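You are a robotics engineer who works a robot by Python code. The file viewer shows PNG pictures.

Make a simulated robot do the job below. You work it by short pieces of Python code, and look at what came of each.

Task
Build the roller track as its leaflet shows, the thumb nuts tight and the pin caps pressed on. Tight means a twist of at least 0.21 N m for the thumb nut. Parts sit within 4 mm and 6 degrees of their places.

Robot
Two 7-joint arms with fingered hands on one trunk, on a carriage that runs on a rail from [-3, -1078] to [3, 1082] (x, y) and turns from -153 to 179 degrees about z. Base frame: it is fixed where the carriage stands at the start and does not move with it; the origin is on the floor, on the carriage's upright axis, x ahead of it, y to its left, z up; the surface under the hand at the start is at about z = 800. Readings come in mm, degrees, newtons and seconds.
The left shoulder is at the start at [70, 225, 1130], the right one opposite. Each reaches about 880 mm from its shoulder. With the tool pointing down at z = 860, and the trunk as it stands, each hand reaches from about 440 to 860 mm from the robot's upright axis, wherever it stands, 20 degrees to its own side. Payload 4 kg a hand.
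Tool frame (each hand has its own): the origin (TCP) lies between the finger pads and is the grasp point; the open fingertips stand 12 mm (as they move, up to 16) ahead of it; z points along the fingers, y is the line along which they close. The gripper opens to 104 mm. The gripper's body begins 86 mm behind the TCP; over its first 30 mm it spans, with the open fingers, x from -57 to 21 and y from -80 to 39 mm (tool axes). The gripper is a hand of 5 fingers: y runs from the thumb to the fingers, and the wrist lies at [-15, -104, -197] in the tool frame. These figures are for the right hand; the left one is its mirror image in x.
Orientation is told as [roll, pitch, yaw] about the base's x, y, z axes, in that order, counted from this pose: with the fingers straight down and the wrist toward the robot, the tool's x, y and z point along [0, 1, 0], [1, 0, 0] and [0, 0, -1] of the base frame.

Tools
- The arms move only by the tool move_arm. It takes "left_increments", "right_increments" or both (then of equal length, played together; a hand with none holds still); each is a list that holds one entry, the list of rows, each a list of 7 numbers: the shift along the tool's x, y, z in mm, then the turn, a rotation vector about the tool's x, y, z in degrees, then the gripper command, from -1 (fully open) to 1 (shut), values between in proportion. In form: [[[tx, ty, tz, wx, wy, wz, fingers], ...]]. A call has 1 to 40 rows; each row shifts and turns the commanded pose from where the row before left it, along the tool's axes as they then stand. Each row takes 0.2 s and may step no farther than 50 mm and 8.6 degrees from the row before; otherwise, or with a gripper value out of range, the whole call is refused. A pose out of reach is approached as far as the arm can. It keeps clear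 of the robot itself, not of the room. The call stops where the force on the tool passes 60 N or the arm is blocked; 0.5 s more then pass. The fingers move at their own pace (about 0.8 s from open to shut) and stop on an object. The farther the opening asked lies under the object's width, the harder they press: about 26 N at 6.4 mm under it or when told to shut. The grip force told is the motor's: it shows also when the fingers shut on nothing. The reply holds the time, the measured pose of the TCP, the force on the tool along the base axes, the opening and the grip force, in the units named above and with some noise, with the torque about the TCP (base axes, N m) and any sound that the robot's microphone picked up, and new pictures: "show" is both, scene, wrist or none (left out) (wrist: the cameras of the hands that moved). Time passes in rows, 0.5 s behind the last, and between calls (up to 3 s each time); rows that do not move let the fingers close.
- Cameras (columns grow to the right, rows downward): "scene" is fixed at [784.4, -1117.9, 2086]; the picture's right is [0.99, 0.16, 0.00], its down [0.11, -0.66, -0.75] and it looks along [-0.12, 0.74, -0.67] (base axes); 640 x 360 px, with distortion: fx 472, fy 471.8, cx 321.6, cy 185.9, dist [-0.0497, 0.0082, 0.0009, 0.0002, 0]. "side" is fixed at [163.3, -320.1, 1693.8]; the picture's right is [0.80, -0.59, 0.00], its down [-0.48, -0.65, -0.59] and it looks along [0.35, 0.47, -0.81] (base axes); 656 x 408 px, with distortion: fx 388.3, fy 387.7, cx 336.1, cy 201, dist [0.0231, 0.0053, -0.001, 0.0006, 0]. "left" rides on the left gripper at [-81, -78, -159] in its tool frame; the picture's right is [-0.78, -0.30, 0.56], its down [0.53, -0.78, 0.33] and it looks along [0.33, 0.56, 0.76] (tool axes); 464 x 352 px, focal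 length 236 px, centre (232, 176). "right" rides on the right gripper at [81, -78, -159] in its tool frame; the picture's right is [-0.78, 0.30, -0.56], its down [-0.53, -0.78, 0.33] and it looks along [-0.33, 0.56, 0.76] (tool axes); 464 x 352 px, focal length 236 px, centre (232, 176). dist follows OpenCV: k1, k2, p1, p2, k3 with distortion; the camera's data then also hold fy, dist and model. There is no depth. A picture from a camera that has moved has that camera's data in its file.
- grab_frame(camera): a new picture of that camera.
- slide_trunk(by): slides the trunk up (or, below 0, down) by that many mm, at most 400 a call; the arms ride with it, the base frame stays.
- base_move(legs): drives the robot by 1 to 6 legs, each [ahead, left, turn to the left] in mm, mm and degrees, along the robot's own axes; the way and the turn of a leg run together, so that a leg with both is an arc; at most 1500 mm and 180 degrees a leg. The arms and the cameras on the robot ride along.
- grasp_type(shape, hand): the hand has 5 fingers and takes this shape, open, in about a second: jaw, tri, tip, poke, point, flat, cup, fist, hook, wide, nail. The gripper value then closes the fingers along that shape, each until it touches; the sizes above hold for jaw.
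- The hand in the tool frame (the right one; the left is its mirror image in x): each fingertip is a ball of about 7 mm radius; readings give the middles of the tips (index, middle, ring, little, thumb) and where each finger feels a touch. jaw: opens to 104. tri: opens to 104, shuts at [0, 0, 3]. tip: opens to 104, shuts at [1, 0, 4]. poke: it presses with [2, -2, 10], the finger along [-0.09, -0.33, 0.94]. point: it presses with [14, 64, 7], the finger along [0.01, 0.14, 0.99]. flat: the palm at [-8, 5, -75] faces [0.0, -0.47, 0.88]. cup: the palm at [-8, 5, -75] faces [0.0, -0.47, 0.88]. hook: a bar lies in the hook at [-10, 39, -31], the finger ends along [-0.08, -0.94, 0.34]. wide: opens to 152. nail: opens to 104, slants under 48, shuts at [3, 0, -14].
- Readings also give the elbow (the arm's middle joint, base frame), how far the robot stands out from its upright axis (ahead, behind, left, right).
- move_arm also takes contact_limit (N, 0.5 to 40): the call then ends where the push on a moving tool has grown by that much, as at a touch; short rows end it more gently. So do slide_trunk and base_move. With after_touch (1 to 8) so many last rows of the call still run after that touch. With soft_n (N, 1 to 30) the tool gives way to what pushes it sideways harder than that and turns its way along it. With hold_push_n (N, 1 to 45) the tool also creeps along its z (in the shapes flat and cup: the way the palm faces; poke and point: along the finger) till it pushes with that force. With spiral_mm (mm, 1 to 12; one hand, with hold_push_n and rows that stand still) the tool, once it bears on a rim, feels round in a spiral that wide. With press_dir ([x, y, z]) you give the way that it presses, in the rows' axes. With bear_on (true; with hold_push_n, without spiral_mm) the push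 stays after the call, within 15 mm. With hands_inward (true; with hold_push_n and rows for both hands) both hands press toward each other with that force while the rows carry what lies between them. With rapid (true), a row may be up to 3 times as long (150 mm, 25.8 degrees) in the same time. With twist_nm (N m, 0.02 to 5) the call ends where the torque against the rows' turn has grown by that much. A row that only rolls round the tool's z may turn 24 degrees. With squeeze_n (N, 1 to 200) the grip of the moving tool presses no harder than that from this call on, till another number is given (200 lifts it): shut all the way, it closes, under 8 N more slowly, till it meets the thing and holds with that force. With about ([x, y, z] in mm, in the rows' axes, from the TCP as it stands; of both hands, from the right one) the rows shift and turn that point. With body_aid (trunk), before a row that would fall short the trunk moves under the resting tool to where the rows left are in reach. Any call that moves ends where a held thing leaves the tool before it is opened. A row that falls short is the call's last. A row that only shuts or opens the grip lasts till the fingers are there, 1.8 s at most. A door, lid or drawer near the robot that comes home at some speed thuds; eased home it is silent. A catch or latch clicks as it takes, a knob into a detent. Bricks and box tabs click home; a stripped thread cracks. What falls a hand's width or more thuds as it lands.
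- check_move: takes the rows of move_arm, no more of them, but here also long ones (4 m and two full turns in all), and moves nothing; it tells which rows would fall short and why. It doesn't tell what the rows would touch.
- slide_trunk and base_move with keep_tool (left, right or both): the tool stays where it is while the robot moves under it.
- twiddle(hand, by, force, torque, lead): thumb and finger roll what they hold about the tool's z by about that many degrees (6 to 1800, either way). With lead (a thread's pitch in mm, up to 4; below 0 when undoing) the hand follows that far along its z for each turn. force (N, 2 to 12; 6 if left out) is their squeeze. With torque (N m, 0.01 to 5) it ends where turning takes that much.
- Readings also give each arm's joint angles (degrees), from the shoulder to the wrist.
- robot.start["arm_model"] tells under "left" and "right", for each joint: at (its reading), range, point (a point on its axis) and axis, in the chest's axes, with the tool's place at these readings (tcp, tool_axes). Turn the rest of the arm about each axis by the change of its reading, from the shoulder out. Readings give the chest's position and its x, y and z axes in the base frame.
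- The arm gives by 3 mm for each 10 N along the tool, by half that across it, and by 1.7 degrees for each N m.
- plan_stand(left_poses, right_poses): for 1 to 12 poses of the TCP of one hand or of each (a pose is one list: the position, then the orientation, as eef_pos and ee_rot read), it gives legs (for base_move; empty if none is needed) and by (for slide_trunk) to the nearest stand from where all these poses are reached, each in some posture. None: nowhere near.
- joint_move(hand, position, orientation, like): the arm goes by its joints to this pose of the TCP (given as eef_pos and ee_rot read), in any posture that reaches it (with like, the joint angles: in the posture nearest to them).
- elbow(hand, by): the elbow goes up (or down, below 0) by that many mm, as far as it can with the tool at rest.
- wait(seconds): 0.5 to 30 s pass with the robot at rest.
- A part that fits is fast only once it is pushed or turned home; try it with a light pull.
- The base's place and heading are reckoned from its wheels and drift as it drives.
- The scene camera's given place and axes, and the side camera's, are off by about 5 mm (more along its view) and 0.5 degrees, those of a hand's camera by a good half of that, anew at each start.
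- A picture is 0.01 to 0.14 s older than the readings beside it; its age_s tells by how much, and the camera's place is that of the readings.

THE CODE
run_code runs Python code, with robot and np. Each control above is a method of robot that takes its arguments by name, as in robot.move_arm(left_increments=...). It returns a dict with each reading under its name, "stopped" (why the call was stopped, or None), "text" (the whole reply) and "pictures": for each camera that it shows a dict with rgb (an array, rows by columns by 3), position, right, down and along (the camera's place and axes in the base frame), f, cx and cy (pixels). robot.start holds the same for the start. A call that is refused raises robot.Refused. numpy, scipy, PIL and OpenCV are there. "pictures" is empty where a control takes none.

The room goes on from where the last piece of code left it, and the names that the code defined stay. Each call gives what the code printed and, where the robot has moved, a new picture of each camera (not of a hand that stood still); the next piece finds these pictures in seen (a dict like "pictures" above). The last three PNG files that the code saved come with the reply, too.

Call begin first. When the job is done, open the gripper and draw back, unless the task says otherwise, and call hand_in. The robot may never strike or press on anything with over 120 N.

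Request:
begin()

```text
The code runs in /workdir/runs/start0.
time_s: 0.0
left_eef_pos: [483.8, 390.0, 1151.5]
left_ee_rot: [0.1, 0.0, 0.0]
left_force: [-0.2, 0.1, -0.2]
left_ft_torque: [-0.01, -0.03, -0.01]
left_width: 103.8
left_grasp_force: 0.0
left_shape: jaw
left_fingertips: [[-6.0, 57.5, 3.2], [10.8, 59.5, 3.9], [27.3, 59.9, -0.1], [42.8, 57.1, -19.1], [0.7, -59.0, 2.2]]
left_joint angles: [69.3, 61.9, -17.9, 108.3, 71.6, -113.0, 26.7]
left_elbow: [232.0, 525.1, 1090.9]
right_eef_pos: [610.0, -133.9, 1068.4]
right_ee_rot: [0.0, 0.0, 0.0]
right_force: [0.6, -0.1, 0.4]
right_ft_torque: [0.0, 0.0, 0.0]
right_width: 103.6
right_grasp_force: 0.0
right_shape: jaw
right_fingertips: [[6.1, 57.7, 3.2], [-11.7, 58.3, 3.7], [-28.2, 58.7, 0.2], [-43.2, 57.3, -19.1], [-0.1, -59.0, 1.6]]
right_joint angles: [86.8, 33.6, -61.9, 98.2, -122.0, 96.9, -125.7]
right_elbow: [363.7, -399.5, 1123.5]
trunk travel left (down, up): [-625.0, 315.0]
robot x, y, heading: [-2.5, -2.4, -0.1]
stands out: [686.0, 228.0, 1302.0, 1298.0]
chest position: [0.3, 0.5, 1130.3]
chest axes: [[1.0, 0.0, 0.0], [0.0, 1.0, 0.0], [0.0, 0.0, 1.0]]
at 0 s; pictures: scene, right, left, side
```

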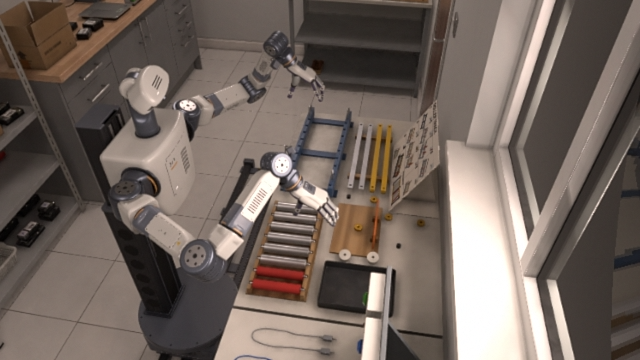

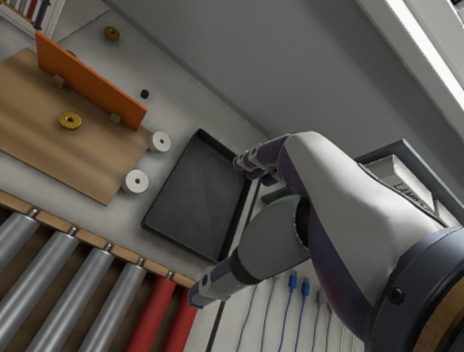

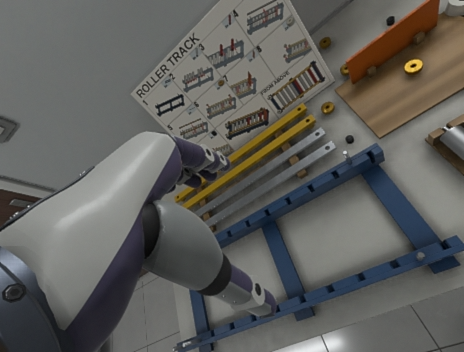

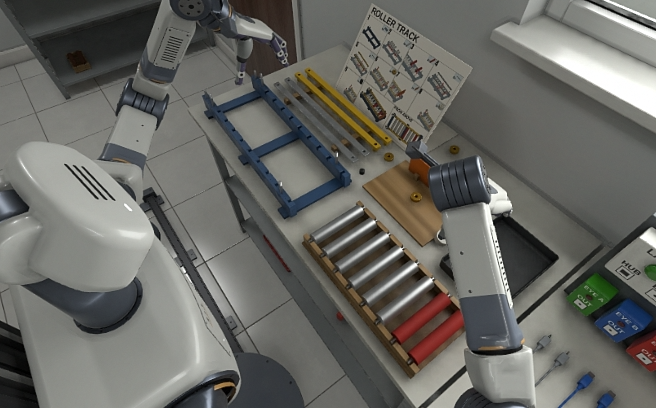

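```python
import os, json
from PIL import Image
print(os.getcwd(), os.listdir('.'))
s=robot.start
for k,v in s.items():
    if k not in('pictures','text'): print(k, v)
for k,p in s['pictures'].items():
    print(k,{a:(b if a!='rgb' else b.shape) for a,b in p.items()})
def up(rgb,box=None,sc=3,name='a.png'):
    im=Image.fromarray(rgb)
    if box: im=im.crop(box)
    im=im.resize((int(im.width*sc),int(im.height*sc)),Image.LANCZOS); im.save(name)
up(s['pictures']['left']['rgb'],(120,0,340,180),5,'a.png')
up(s['pictures']['side']['rgb'],(180,0,580,400),3,'b.png')
up(s['pictures']['scene']['rgb'],(220,80,460,330),4,'c.png')
print([m for m in dir(robot) if not m.startswith('_')])
```

```text
/workdir/runs/start0 ['now.json', '.link', '.new', '.mark', '.shown', 'printed.txt', 'pics']
stopped None
time_s 0.0
left_eef_pos [483.8, 390.0, 1151.5]
left_ee_rot [0.1, 0.0, 0.0]
left_force [-0.2, 0.1, -0.2]
left_ft_torque [-0.01, -0.03, -0.01]
left_width 103.8
left_grasp_force 0.0
left_shape jaw
left_fingertips [[-6.0, 57.5, 3.2], [10.8, 59.5, 3.9], [27.3, 59.9, -0.1], [42.8, 57.1, -19.1], [0.7, -59.0, 2.2]]
left_joint angles [69.3, 61.9, -17.9, 108.3, 71.6, -113.0, 26.7]
left_elbow [232.0, 525.1, 1090.9]
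right_eef_pos [610.0, -133.9, 1068.4]
right_ee_rot [0.0, 0.0, 0.0]
right_force [0.6, -0.1, 0.4]
right_ft_torque [0.0, 0.0, 0.0]
right_width 103.6
right_grasp_force 0.0
right_shape jaw
right_fingertips [[6.1, 57.7, 3.2], [-11.7, 58.3, 3.7], [-28.2, 58.7, 0.2], [-43.2, 57.3, -19.1], [-0.1, -59.0, 1.6]]
right_joint angles [86.8, 33.6, -61.9, 98.2, -122.0, 96.9, -125.7]
right_elbow [363.7, -399.5, 1123.5]
trunk travel left (down, up) [-625.0, 315.0]
robot x, y, heading [-2.5, -2.4, -0.1]
stands out [686.0, 228.0, 1302.0, 1298.0]
chest position [0.3, 0.5, 1130.3]
chest axes [[1.0, 0.0, 0.0], [0.0, 1.0, 0.0], [0.0, 0.0, 1.0]]
arm_model {'left': {'at': [69.3, 61.9, -17.91, 108.35, 71.59, -112.98, 26.69], 'range': [[-66.0, 170.0], [-23.0, 147.0], [-147.0, 147.0], [2.0, 144.0], [-164.0, 164.0], [-115.0, 115.0], [-172.0, 172.0]], 'point': [[70.0, 155.0, 0.0], [70.0, 225.0, 0.0], [114.9, 315.0, -17.0], [231.6, 522.0, -40.7], [286.8, 495.3, 43.7], [378.5, 405.0, 219.1], [411.6, 405.0, 175.2]], 'axis': [[0.0, -1.0, 0.0], [0.3534, 0.0, 0.9355], [-0.4407, -0.8821, 0.1665], [0.6764, -0.4482, -0.5844], [-0.4214, 0.4152, -0.8062], [-0.3595, -0.8927, -0.2719], [-0.602, -0.0007, 0.7985]], 'slides': [False, False, False, False, False, False, False], 'tcp': [483.0, 390.2, 21.9], 'tool_axes': [[0.0009, 1.0, 0.0016], [1.0, -0.0009, 0.0003], [0.0003, 0.0016, -1.0]]}, 'right': {'at': [86.81, 33.62, -61.86, 98.18, -121.95, 96.95, -125.75], 'range': [[-66.0, 170.0], [-23.0, 147.0], [-147.0, 147.0], [2.0, 144.0], [-164.0, 164.0], [-115.0, 115.0], [-172.0, 172.0]], 'point': [[70.0, -155.0, 0.0], [70.0, -225.0, 0.0], [154.8, -281.5, -4.7], [362.9, -398.6, -6.9], [420.8, -325.0, 39.1], [505.7, -149.7, 136.1], [538.8, -149.7, 92.2]], 'axis': [[0.0, -1.0, 0.0], [-0.0556, 0.0, -0.9985], [0.8314, -0.5537,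 -0.0463], [-0.2117, -0.3927, 0.895], [0.3903, 0.8056, 0.4458], [-0.6482, 0.5843, -0.4883], [0.6018, 0.0003, -0.7986]], 'slides': [False, False, False, False, False, False, False], 'tcp': [610.2, -134.6, -61.1], 'tool_axes': [[-0.0001, 1.0, 0.0002], [1.0, 0.0001, 0.0], [0.0, 0.0002, -1.0]]}}
scene {'position': array([  784.4, -1117.9,  2086. ]), 'right': array([0.987 , 0.1609, 0.    ]), 'down': array([ 0.1072, -0.6576, -0.7457]), 'along': array([-0.12  ,  0.736 , -0.6662]), 'f': 472.0, 'cx': 321.6, 'cy': 185.9, 'fy': 471.8, 'dist': array([-0.0497,  0.0082,  0.0009,  0.0002,  0.    ]), 'model': 'radial', 'age_s': 0.093, 'rgb': (360, 640, 3)}
right {'position': array([ 531.8,  -54. , 1227.8]), 'right': array([ 0.2971, -0.7759,  0.5565]), 'down': array([-0.7761, -0.5358, -0.3326]), 'along': array([ 0.5563, -0.3331, -0.7613]), 'f': 235.5, 'cx': 232.0, 'cy': 176.0, 'age_s': 0.028, 'rgb': (352, 464, 3)}
left {'position': array([ 404.2,  309.7, 1311.2]), 'right': array([-0.2979, -0.7747, -0.5577]), 'down': array([-0.775 ,  0.5375, -0.3325]), 'along': array([ 0.5574,  0.3331, -0.7606]), 'f': 235.5, 'cx': 232.0, 'cy': 176.0, 'age_s': 0.04, 'rgb': (352, 464, 3)}
side {'position': array([ 163.3, -320.1, 1693.8]), 'right': array([ 0.8043, -0.5943,  0.    ]), 'down': array([-0.4803, -0.6501, -0.5888]), 'along': array([ 0.3499,  0.4735, -0.8083]), 'f': 388.3, 'cx': 336.1, 'cy': 201.0, 'fy': 387.7, 'dist': array([ 0.0231,  0.0053, -0.001 ,  0.0006,  0.    ]), 'model': 'radial', 'age_s': 0.06, 'rgb': (408, 656, 3)}
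['Refused', 'start']
at 0 s; pictures: a.png, b.png, c.png
```

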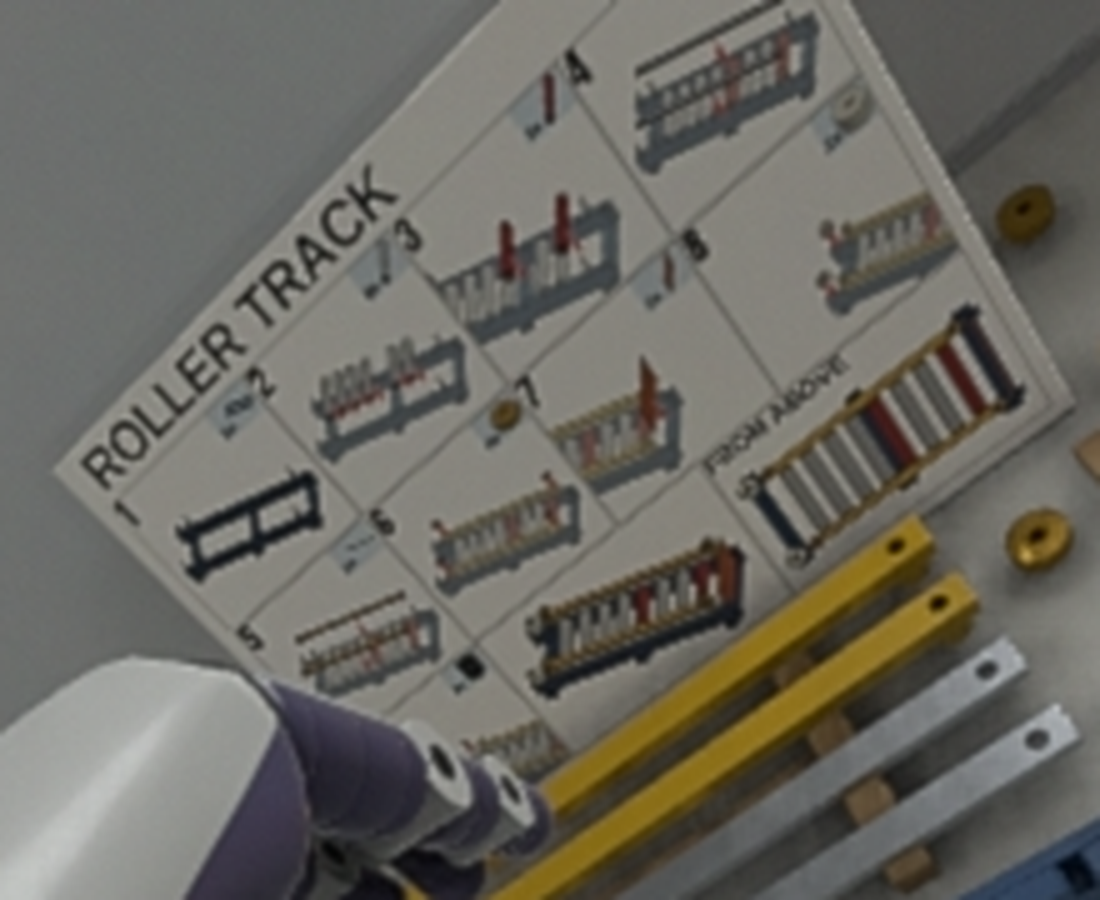

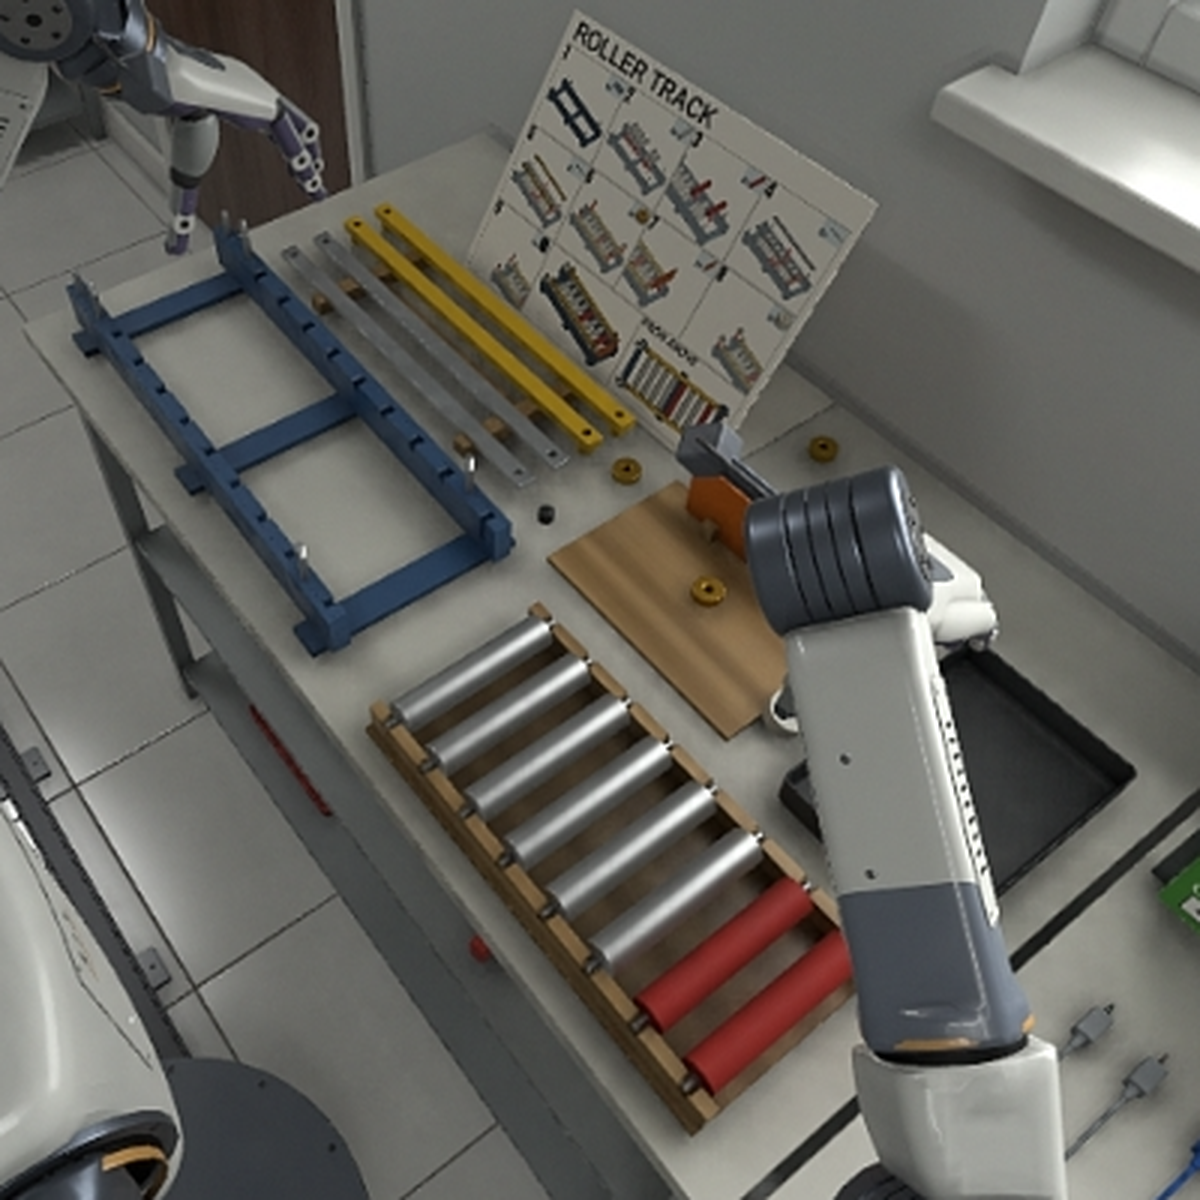

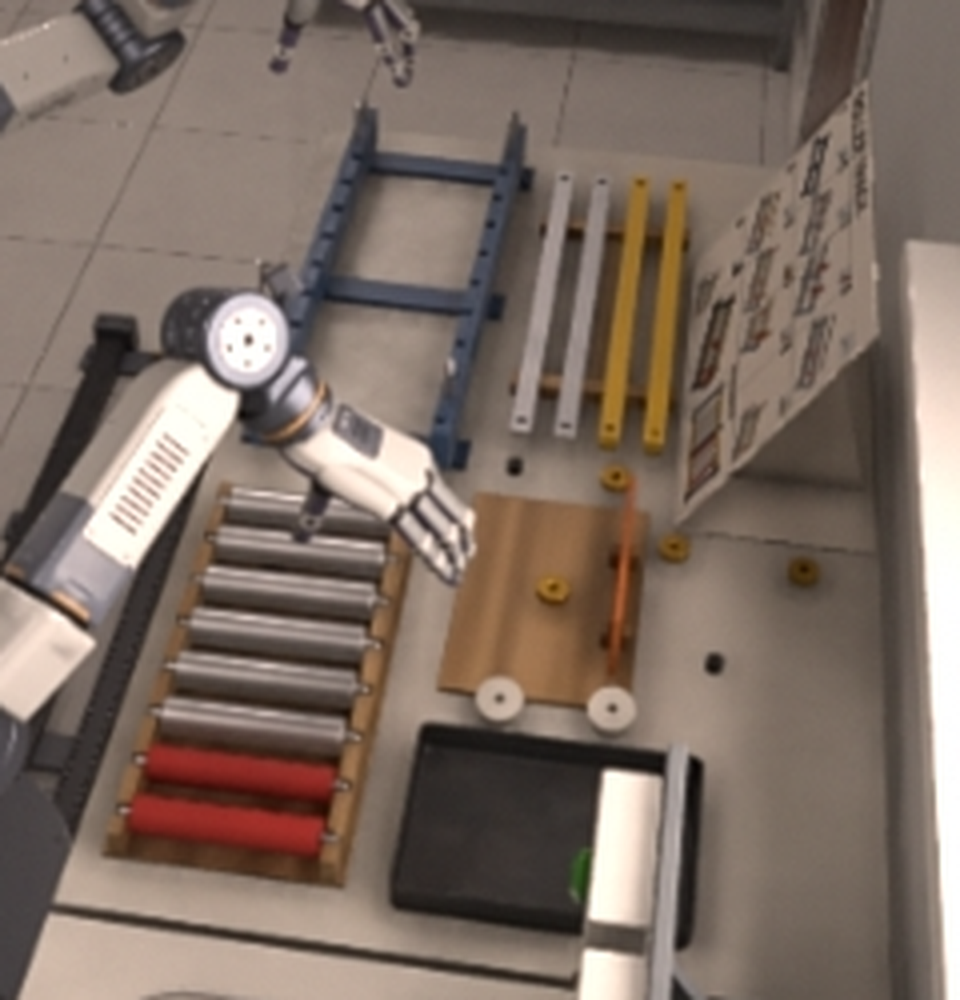

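```python
lib = r'''
import numpy as np, cv2
from PIL import Image, ImageDraw
from scipy.spatial.transform import Rotation as Rot
np.set_printoptions(precision=1, suppress=True, linewidth=150)
R0=np.array([[0,1,0],[1,0,0],[0,0,-1.]]).T
def rpy2R(r): return Rot.from_euler('xyz',r,degrees=True).as_matrix()@R0
def R2rpy(R): return Rot.from_matrix(R@R0.T).as_euler('xyz',degrees=True)
def camR(p): 
    M=np.array([p['right'],p['down'],p['along']],float)
    u,_,vt=np.linalg.svd(M); return u@vt
def Kd(p):
    K=np.array([[p['f'],0,p['cx']],[0,p.get('fy',p['f']),p['cy']],[0,0,1.]])
    d=np.array(p.get('dist',np.zeros(5)),float); return K,d
def ray(p,uv):
    K,d=Kd(p); n=cv2.undistortPoints(np.array([[uv]],float),K,d)[0,0]
    v=camR(p).T@np.array([n[0],n[1],1]); return np.array(p['position'],float),v/np.linalg.norm(v)
def onz(p,uv,z):
    o,v=ray(p,uv); return o+v*(z-o[2])/v[2]
def proj(p,X):
    K,d=Kd(p); X=np.atleast_2d(np.array(X,float)); c=(X-np.array(p['position']))@camR(p).T
    uv,_=cv2.projectPoints(c,np.zeros(3),np.zeros(3),K,d); uv=uv[:,0]
    return uv[0] if len(uv)==1 else uv
def tri(obs):
    A=np.zeros((3,3));b=np.zeros(3);rs=[]
    for p,uv in obs:
        o,v=ray(p,uv);M=np.eye(3)-np.outer(v,v);A+=M;b+=M@o;rs.append((o,M))
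    X=np.linalg.solve(A,b); return X,[round(float(np.linalg.norm(M@(X-o))),1) for o,M in rs]
def up(rgb,box=None,sc=3,name='a.png',grid=0,marks=None,gain=1.0):
    if isinstance(rgb,dict): rgb=rgb['rgb']
    if gain!=1.0: rgb=np.clip(rgb.astype(float)*gain,0,255).astype(np.uint8)
    im=Image.fromarray(rgb)
    if box is None: box=(0,0,im.width,im.height)
    box=tuple(int(b) for b in box)
    im=im.crop(box)
    im=im.resize((int(im.width*sc),int(im.height*sc)),Image.BICUBIC)
    dr=ImageDraw.Draw(im)
    T=lambda u,v:((u-box[0]+.5)*sc,(v-box[1]+.5)*sc)
    if grid:
        for u in range(-(-box[0]//grid)*grid,box[2],grid):
            x,_=T(u,0); dr.line([(x,0),(x,8)],fill=(0,255,0)); dr.text((x+2,8),str(u),fill=(0,255,0))
            for v in range(-(-box[1]//grid)*grid,box[3],grid):
                x,y=T(u,v); dr.line([(x-2,y),(x+2,y)],fill=(0,255,0)); dr.line([(x,y-2),(x,y+2)],fill=(0,255,0))
        for v in range(-(-box[1]//grid)*grid,box[3],grid):
            _,y=T(0,v); dr.line([(0,y),(8,y)],fill=(0,255,0)); dr.text((10,y-5),str(v),fill=(0,255,0))
    if marks is not None:
        for m in np.atleast_2d(marks):
            x,y=T(m[0],m[1]); dr.line([(x-5,y),(x+5,y)],fill=(255,0,255)); dr.line([(x,y-5),(x,y+5)],fill=(255,0,255))
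    if name: im.save(name)
    return im
def ortho(p,z,x0,x1,y0,y1,sc=2,name='o.png',grid=20,marks=None,gain=1.0):
    """top view of plane z: picture up = +x, picture left = +y"""
    H=int((x1-x0)*sc);W=int((y1-y0)*sc)
    xs=x1-(np.arange(H)+.5)/sc; ys=y1-(np.arange(W)+.5)/sc
    X,Y=np.meshgrid(xs,ys,indexing='ij'); P=np.stack([X,Y,np.full_like(X,z)],-1).reshape(-1,3)
    c=(P-np.array(p['position']))@camR(p).T; K,d=Kd(p)
    a=c[:,0]/c[:,2];b=c[:,1]/c[:,2];r2=a*a+b*b;k=1+d[0]*r2+d[1]*r2*r2
    u=K[0,0]*(a*k+2*d[2]*a*b+d[3]*(r2+2*a*a))+K[0,2]; v=K[1,1]*(b*k+d[2]*(r2+2*b*b)+2*d[3]*a*b)+K[1,2]
    u[c[:,2]<=0]=-99
    img=cv2.remap(p['rgb'],u.reshape(H,W).astype(np.float32),v.reshape(H,W).astype(np.float32),cv2.INTER_CUBIC)
    if gain!=1.0: img=np.clip(img.astype(float)*gain,0,255).astype(np.uint8)
    im=Image.fromarray(img);dr=ImageDraw.Draw(im)
    T=lambda x,y:((y1-y)*sc,(x1-x)*sc)
    if grid:
        for x in np.arange(np.ceil(x0/grid)*grid,x1,grid):
            dr.text((0,T(x,0)[1]-5),str(int(x)),fill=(0,255,0))
            for y in np.arange(np.ceil(y0/grid)*grid,y1,grid):
                a,b=T(x,y);dr.line([(a-2,b),(a+2,b)],fill=(0,255,0));dr.line([(a,b-2),(a,b+2)],fill=(0,255,0))
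        for y in np.arange(np.ceil(y0/grid)*grid,y1,grid): dr.text((T(0,y)[0]-8,0),str(int(y)),fill=(0,255,0))
    if marks is not None:
        for m in np.atleast_2d(marks):
            a,b=T(m[0],m[1]);dr.line([(a-5,b),(a+5,b)],fill=(255,0,255));dr.line([(a,b-5),(a,b+5)],fill=(255,0,255))
    if name: im.save(name)
    return im
'''
open('lib.py','w').write(lib); exec(lib)
P0=s['pictures']
sd,sn,lf,rt=P0['side'],P0['scene'],P0['left'],P0['right']
S=lambda x,y:(180+x/3-.5,y/3-.5); C=lambda x,y:(220+x/4-.5,80+y/4-.5); L=lambda x,y:(120+x/5-.5,y/5-.5)
print('TL',tri([(sd,S(575,10)),(sn,C(867,85)),(lf,L(53,470))]))
print('TR',tri([(sd,S(878,205)),(sn,C(878,330))]))
print('BR',tri([(sn,C(678,520)),(lf,L(1075,405))]))
print('nut',tri([(sd,S(626,468)),(sn,C(615,476)),(lf,L(1038,538))]))
print('nut2',tri([(sd,S(708,588)),(sn,C(553,588)),(lf,(413,65)),(rt,(69,120))]))
ortho(sd,830,350,1000,-450,650,1.2,'a.png',50)
ortho(sn,830,350,1000,-450,650,1.2,'b.png',50)
```

```text
TL (array([ 978.7,  597.8, 1069. ]), [0.9, 1.2, 0.6])
TR (array([ 978. ,  182.7, 1072.9]), [3.1, 3.1])
BR (array([829. , 185.3, 819.4]), [4.0, 4.0])
nut (array([767.9, 234.2, 824.4]), [1.2, 0.9, 0.5])
nut2 (array([726.1,  69.3, 832.4]), [1.6, 2.0, 1.2, 3.7])
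at 0 s; pictures: a.png, b.png
```

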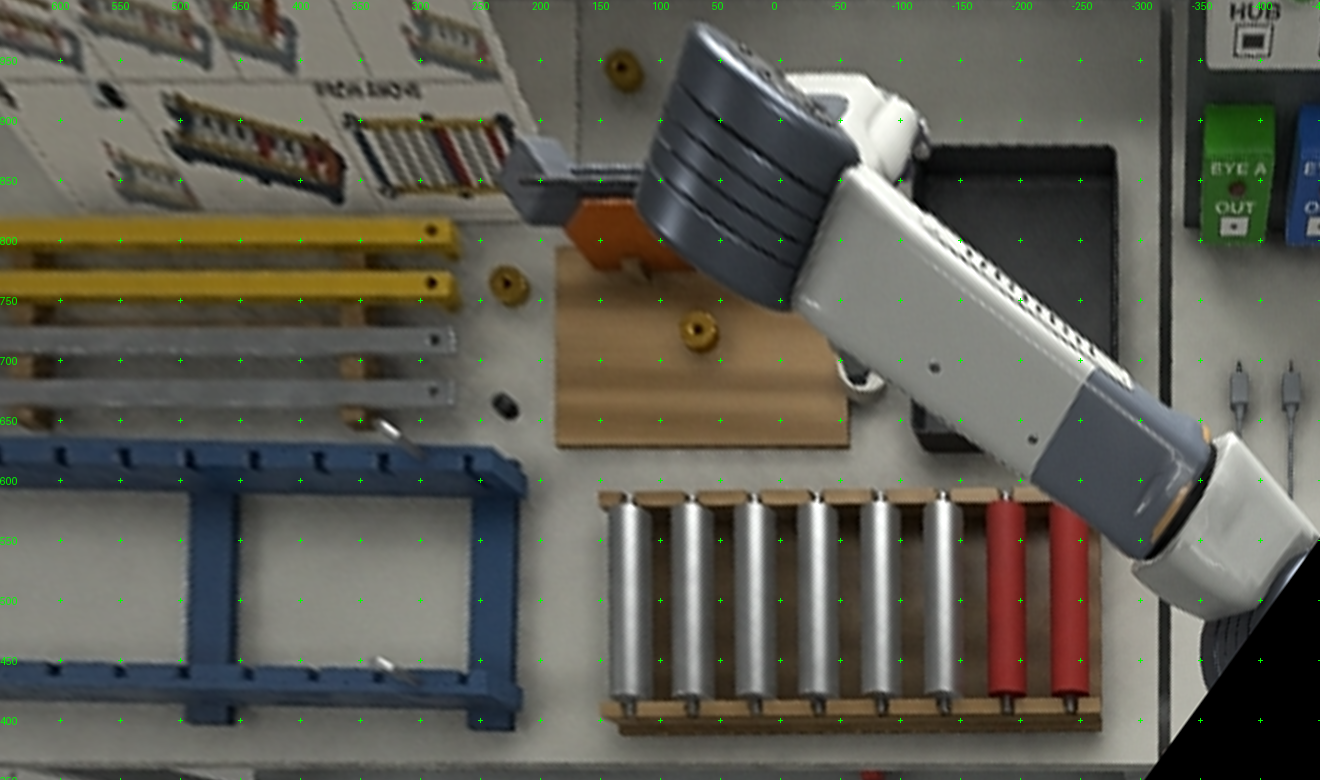

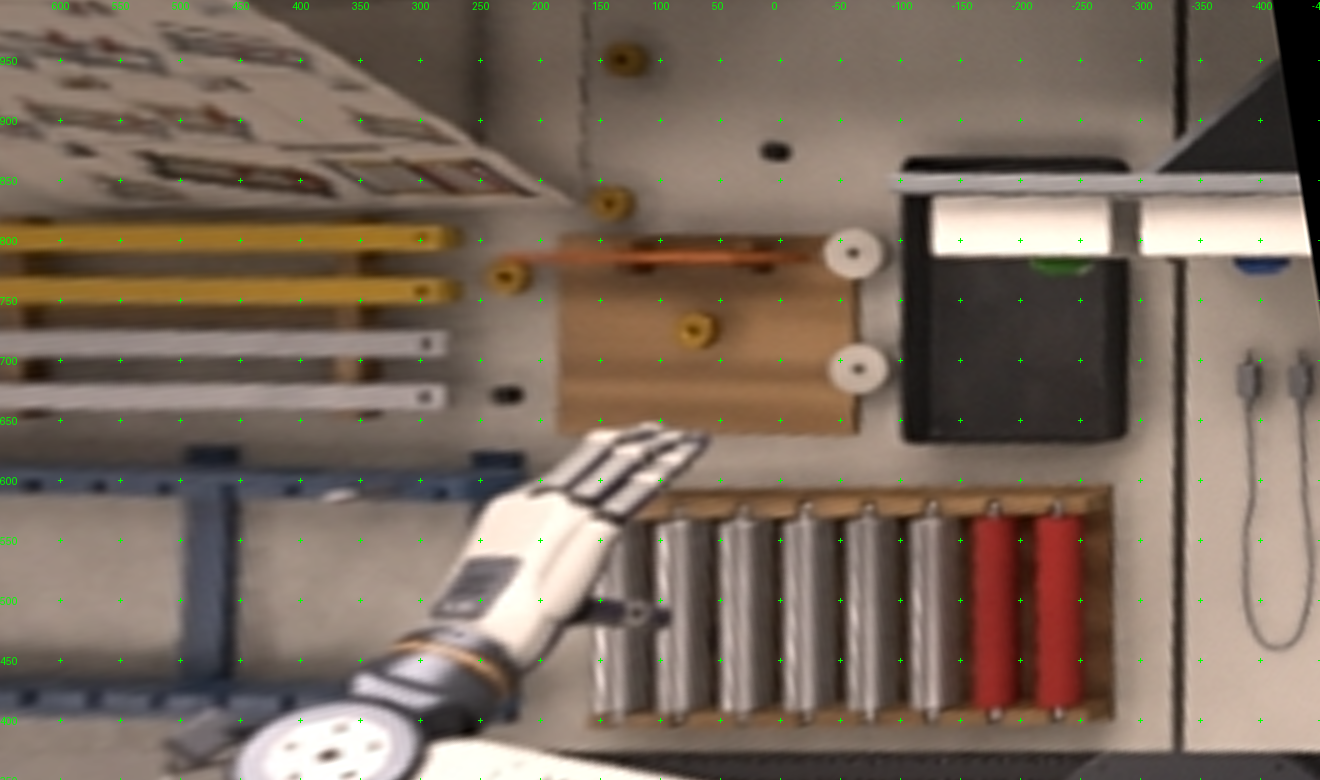

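```python
lib2 = r'''
ST={'last':None,'grip':{'left':-1.0,'right':-1.0}}
def note(r):
    if r.get('left_eef_pos') is not None: ST['last']=r
    return r
def pose(h):
    r=ST['last']; return np.array(r[h+'_eef_pos'],float), rpy2R(r[h+'_ee_rot'])
def w2g(w): return float(np.clip(1-2*w/104.,-1,1))
def mkrows(p0,Ra,p1,Rb,g,step=40,astep=7.5,n=None):
    rv=Rot.from_matrix(Ra.T@Rb).as_rotvec(degrees=True)
    if n is None: n=int(max(1,np.ceil(np.linalg.norm(p1-p0)/step),np.ceil(np.linalg.norm(rv)/astep)))
    rows=[];R=Ra.copy();d=(p1-p0)/n;dR=Rot.from_rotvec(rv/n,degrees=True).as_matrix()
    for i in range(n):
        rows.append([float(a) for a in list(R.T@d)+list(rv/n)+[g]]);R=R@dR
    return rows
def asR(R,Rd):
    if R is None: return Rd
    R=np.array(R,float); return rpy2R(R) if R.shape==(3,) else R
def brief(r,h):
    return f"t={r['time_s']} {h} pos={r[h+'_eef_pos']} rot={r[h+'_ee_rot']} F={r[h+'_force']} T={r[h+'_ft_torque']} w={r[h+'_width']} gf={r[h+'_grasp_force']} stop={r['stopped']}"
def extra(r):
    out=[]
    for l in r['text'].split('\n'):
        k=l.split(':')[0]
        if k in('time_s','robot x, y, heading','stands out','chest position','chest axes','trunk travel left (down, up)'): continue
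        if any(k==h+'_'+a for h in('left','right') for a in('eef_pos','ee_rot','force','ft_torque','width','grasp_force','shape','fingertips','joint angles','elbow')): continue
        if l.strip(): out.append(l)
    return ' | '.join(out)
def mv(h,rows,v=True,**kw):
    r=note(robot.move_arm(**{h+'_increments':[rows]},**kw)); ST['grip'][h]=rows[-1][6]
    if v: print(brief(r,h),extra(r))
    return r
def path(h,wps,g=None,step=40,astep=7.5):
    p,R=pose(h); g=ST['grip'][h] if g is None else g; rows=[]
    for w in wps:
        p1=np.array(w[0],float) if w[0] is not None else p; R1=asR(w[1] if len(w)>1 else None,R)
        rows+=mkrows(p,R,p1,R1,g,step,astep); p,R=p1,R1
    return rows
def go(h,p=None,R=None,g=None,step=40,astep=7.5,v=True,**kw):
    return gop(h,[(p,R)],g,step,astep,v,**kw)
def gop(h,wps,g=None,step=40,astep=7.5,v=True,**kw):
    rows=path(h,wps,g,step,astep)
    while rows:
        r=mv(h,rows[:40],v,**kw); rows=rows[40:]
        if r['stopped']: break
    return r
def chk(h,wps):
    r=robot.check_move(**{h+'_increments':[path(h,wps,None,200,40)]}); print(r['text']); return r
def rel(h,d,**kw):
    p,R=pose(h); return go(h,p+np.array(d,float),R,**kw)
def grip(h,g,n=1,**kw): return mv(h,[[0,0,0,0,0,0,float(g)]]*n,**kw)
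def snap(c):
    r=robot.grab_frame(camera=c); return r['pictures'][c]
def avg(c,n=4):
    ps=[snap(c) for i in range(n)]; p=dict(ps[-1])
    p['rgb']=np.clip(np.mean([q['rgb'].astype(float) for q in ps],0)+.5,0,255).astype(np.uint8)
    for k in('position','right','down','along'): p[k]=np.mean([q[k] for q in ps],0)
    return p
def plane(p,O,U,V,w,h,sc=3):
    a,b=np.meshgrid((np.arange(int(w*sc))+.5)/sc,(np.arange(int(h*sc))+.5)/sc)
    P=O+a[...,None]*U+b[...,None]*V
    uv=proj(p,P.reshape(-1,3)).reshape(a.shape+(2,)).astype(np.float32)
    return cv2.remap(p['rgb'],uv[...,0],uv[...,1],cv2.INTER_LANCZOS4)
'''
open('lib2.py','w').write(lib2); exec(lib2)
ST['last']=s
chk('left',[([680,470,1060],[0,-20,0])])
```

```text
every row is in reach
left fingertips at the last pose, as now bent (base frame): [[735.0, 464.0, 1077.0], [736.0, 481.0, 1077.0], [736.0, 498.0, 1081.0], [726.0, 513.0, 1098.0], [625.0, 470.0, 1038.0]]
at 0 s; pictures: scene, side
```

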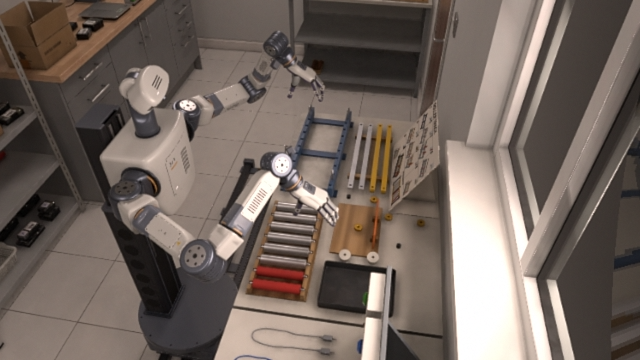

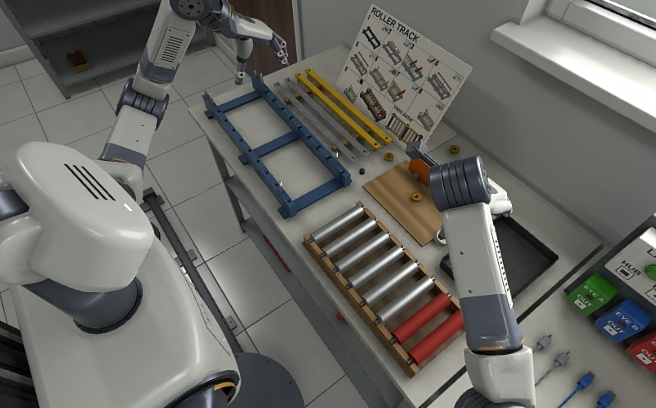

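```python
r=note(robot.grasp_type(shape='fist',hand='left')); print(brief(r,'left'))
r=go('left',[740,520,990],[0,-12,0])
p=avg('left',4)
O=np.array([978.5,598,1071.]);U=np.array([0,-1.,0]);V=np.array([829-978.5,0,819-1071.]);V/=np.linalg.norm(V)
Image.fromarray(np.clip(plane(p,O,U,V,420,300,3.3)*1.5,0,255).astype(np.uint8)).save('a.png')
```

```text
t=1.6 left pos=[483.7, 390.0, 1151.5] rot=[0.1, 0.0, 0.1] F=[-0.2, -1.0, -0.3] T=[-0.02, -0.03, -0.01] w=0.0 gf=0.1 stop=None
t=4.0 left pos=[740.7, 519.8, 990.9] rot=[0.2, -11.7, 0.0] F=[0.7, 1.4, 0.0] T=[0.02, -0.02, 0.02] w=0.0 gf=0.0 stop=None left joints allow a turn about the tool's z of: [30.0, -90.0]
at 4 s; pictures: scene, left, side, a.png
```

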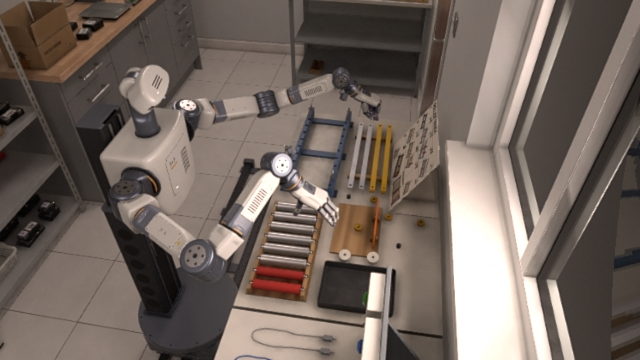

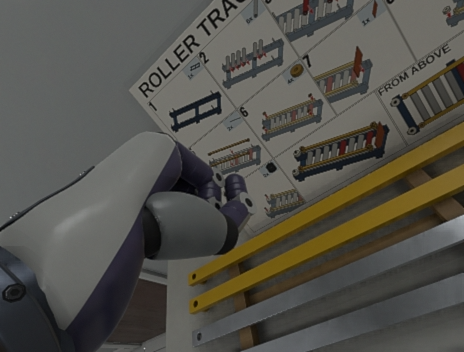

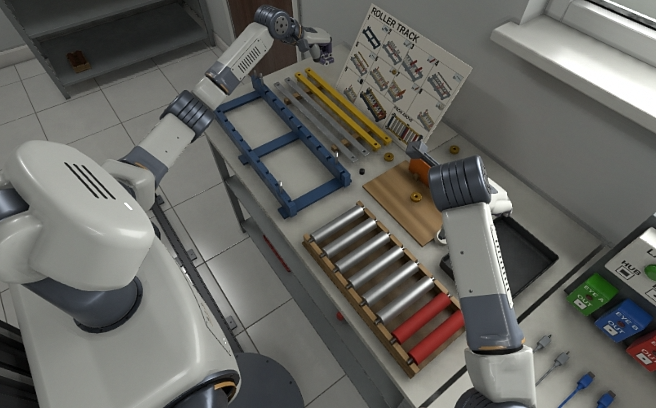

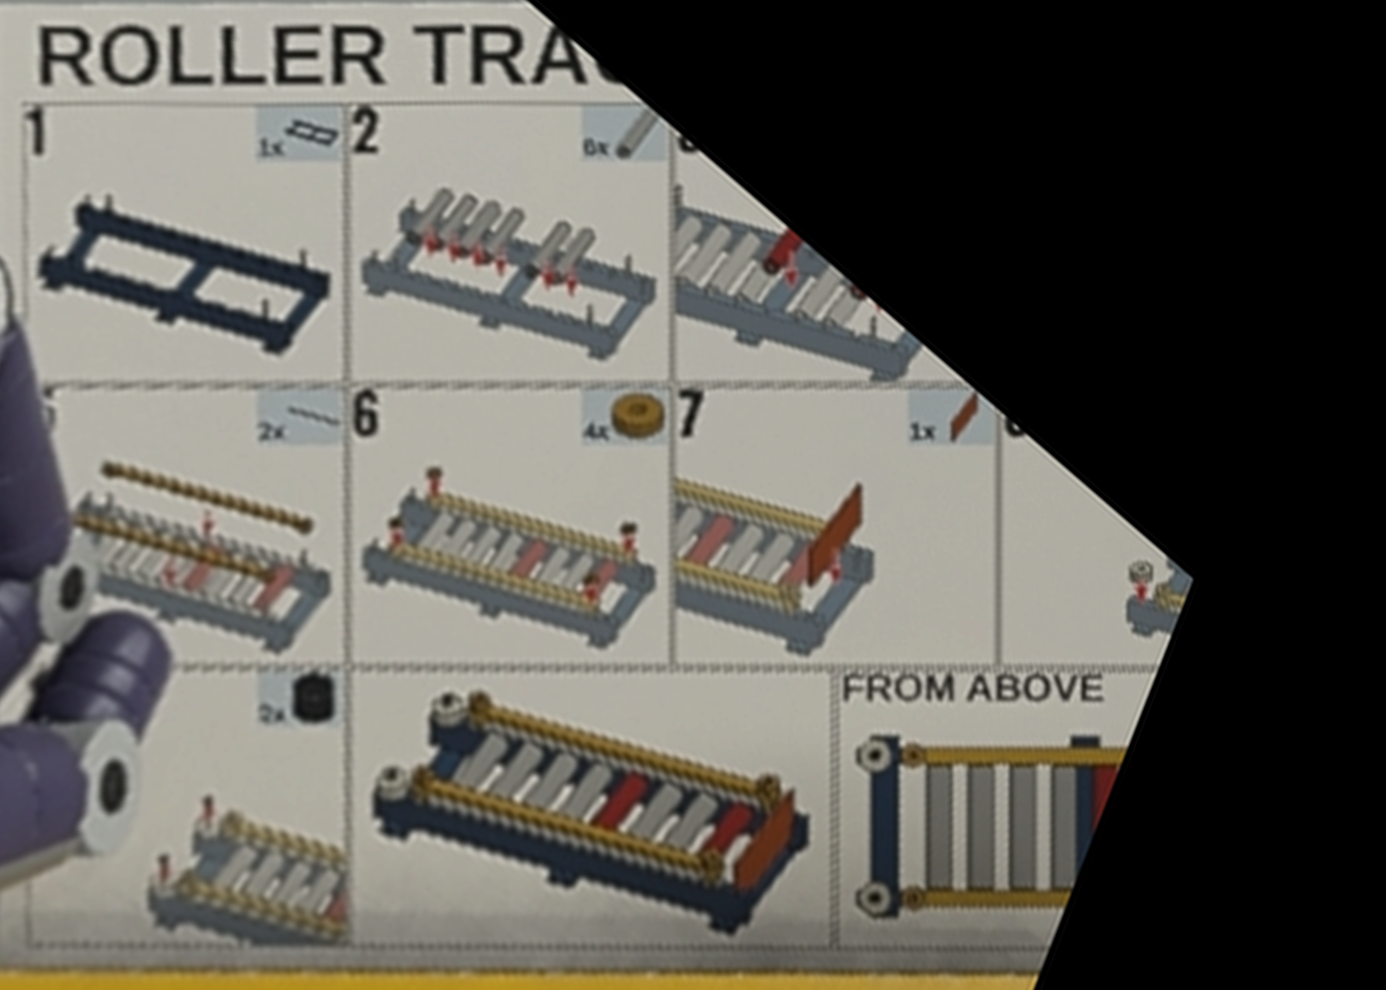

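```python
r=go('left',[790,330,1010],[0,-22,0])
p=avg('left',4); leaf2=p
Image.fromarray(np.clip(plane(p,O,U,V,420,300,3.3)*1.5,0,255).astype(np.uint8)).save('a.png')
```

```text
t=5.5 left pos=[787.0, 327.5, 1009.3] rot=[-0.1, -22.1, -0.2] F=[0.2, -0.5, 0.0] T=[-0.01, 0.05, 0.01] w=0.0 gf=0.1 stop=None left joints allow a turn about the tool's z of: [70.0, -100.0]
at 6 s; pictures: scene, left, side, a.png
```

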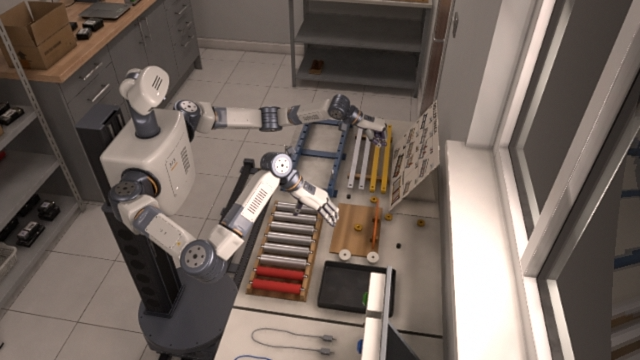

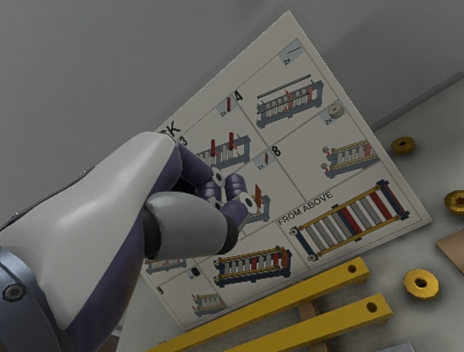

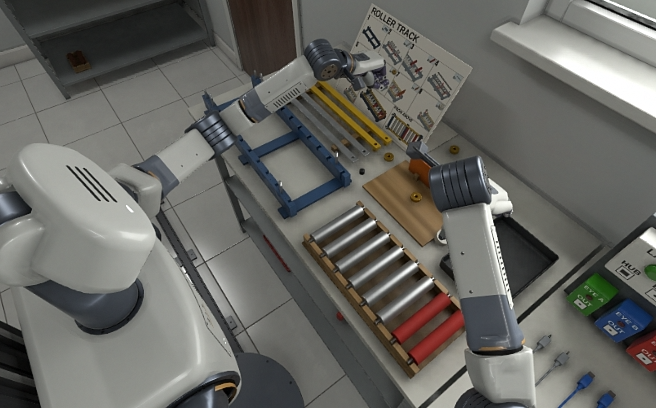

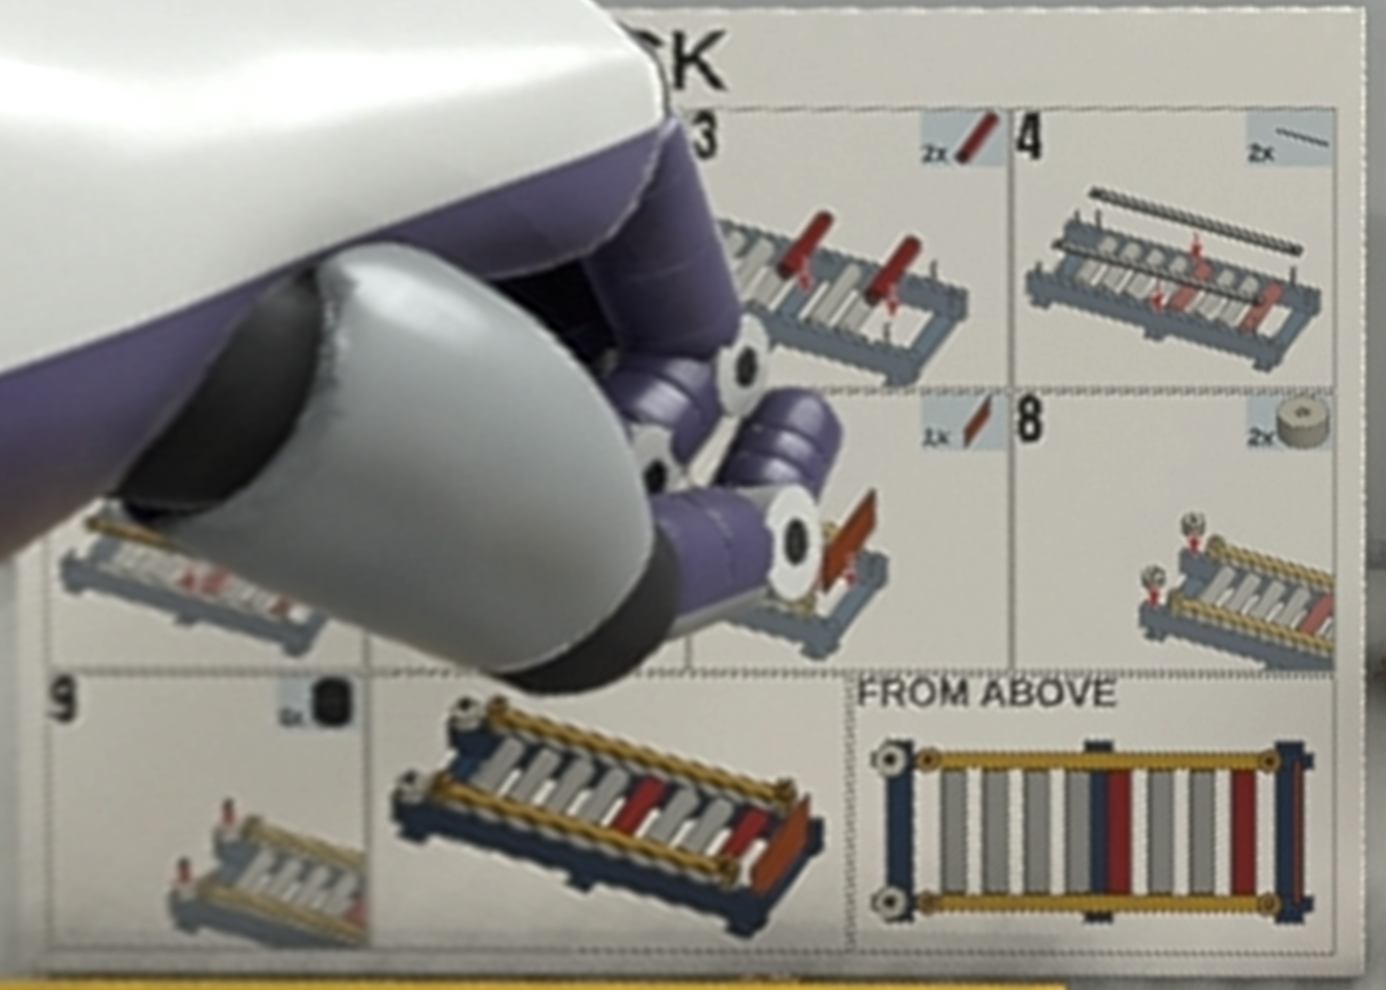

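```python
r=go('left',[770,420,945],[0,-15,0])
p=avg('left',4); leaf3=p
Image.fromarray(np.clip(plane(p,O+U*100+V*100,U,V,320,200,4.5)*1.5,0,255).astype(np.uint8)).save('a.png')
```

```text
t=6.7 left pos=[771.5, 420.9, 946.5] rot=[0.0, -15.0, 0.1] F=[0.7, 0.2, 0.1] T=[0.02, 0.03, -0.01] w=0.0 gf=0.0 stop=None left joints allow a turn about the tool's z of: [40.0, -100.0]
at 7 s; pictures: scene, left, side, a.png
```

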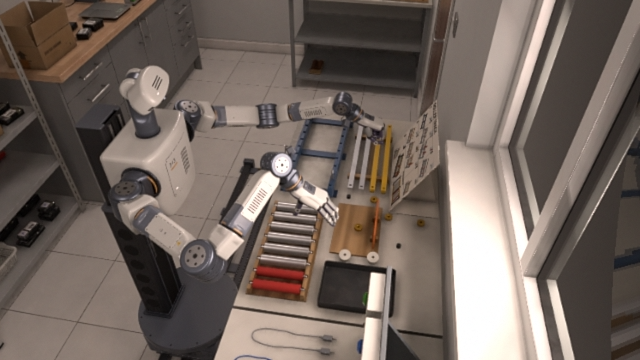

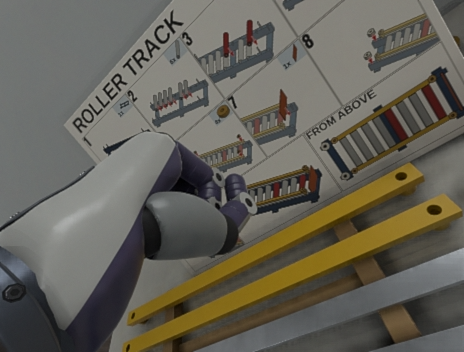

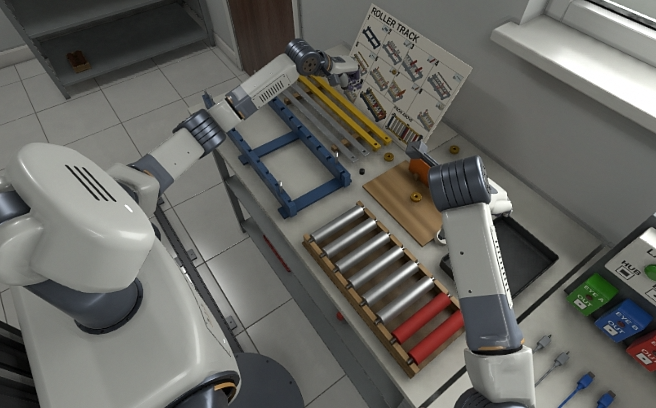

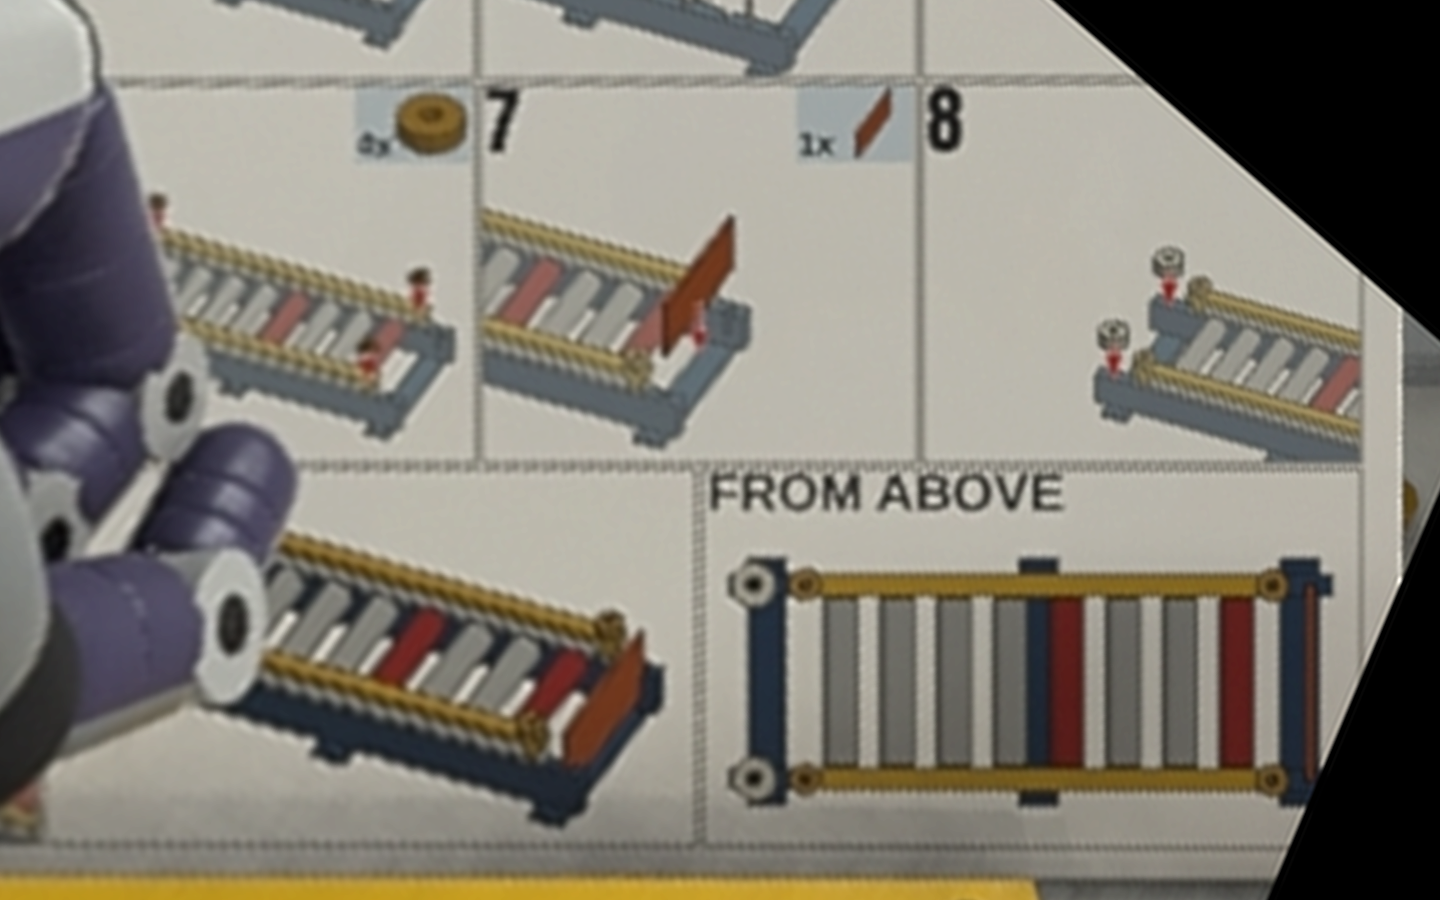

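```python
import time
VW={}
def view(name,h,n=4):
    p=avg(h,n); r=robot.wait(seconds=0.5); note(r)
    p['tcp']=np.array(r[h+'_eef_pos']);p['rot']=np.array(r[h+'_ee_rot']);p['hand']=h;p['base']=r['robot x, y, heading']
    VW[name]=p; return p
r=gop('left',[([700,420,1020],[0,0,0]),([520,420,1000],[0,0,0])])
p=view('L1','left'); up(p,None,3,'a.png',20,gain=1.3)
r=go('left',[520,680,1000],[0,0,0])
p=view('L2','left'); up(p,None,3,'b.png',20,gain=1.3)
```

```text
t=8.8 left pos=[518.1, 421.7, 1000.3] rot=[0.0, -0.3, -0.3] F=[-0.9, -0.4, -0.2] T=[-0.02, 0.01, -0.02] w=0.0 gf=0.1 stop=None left joints allow a turn about the tool's z of: [180.0, -160.0]
t=11.2 left pos=[518.5, 677.3, 999.5] rot=[0.0, -0.2, 0.2] F=[-0.1, -0.2, -0.8] T=[0.02, -0.02, 0.01] w=0.0 gf=0.0 stop=None left joints allow a turn about the tool's z of: [40.0, -110.0]
at 12 s; pictures: scene, left, side, a.png, b.png
```

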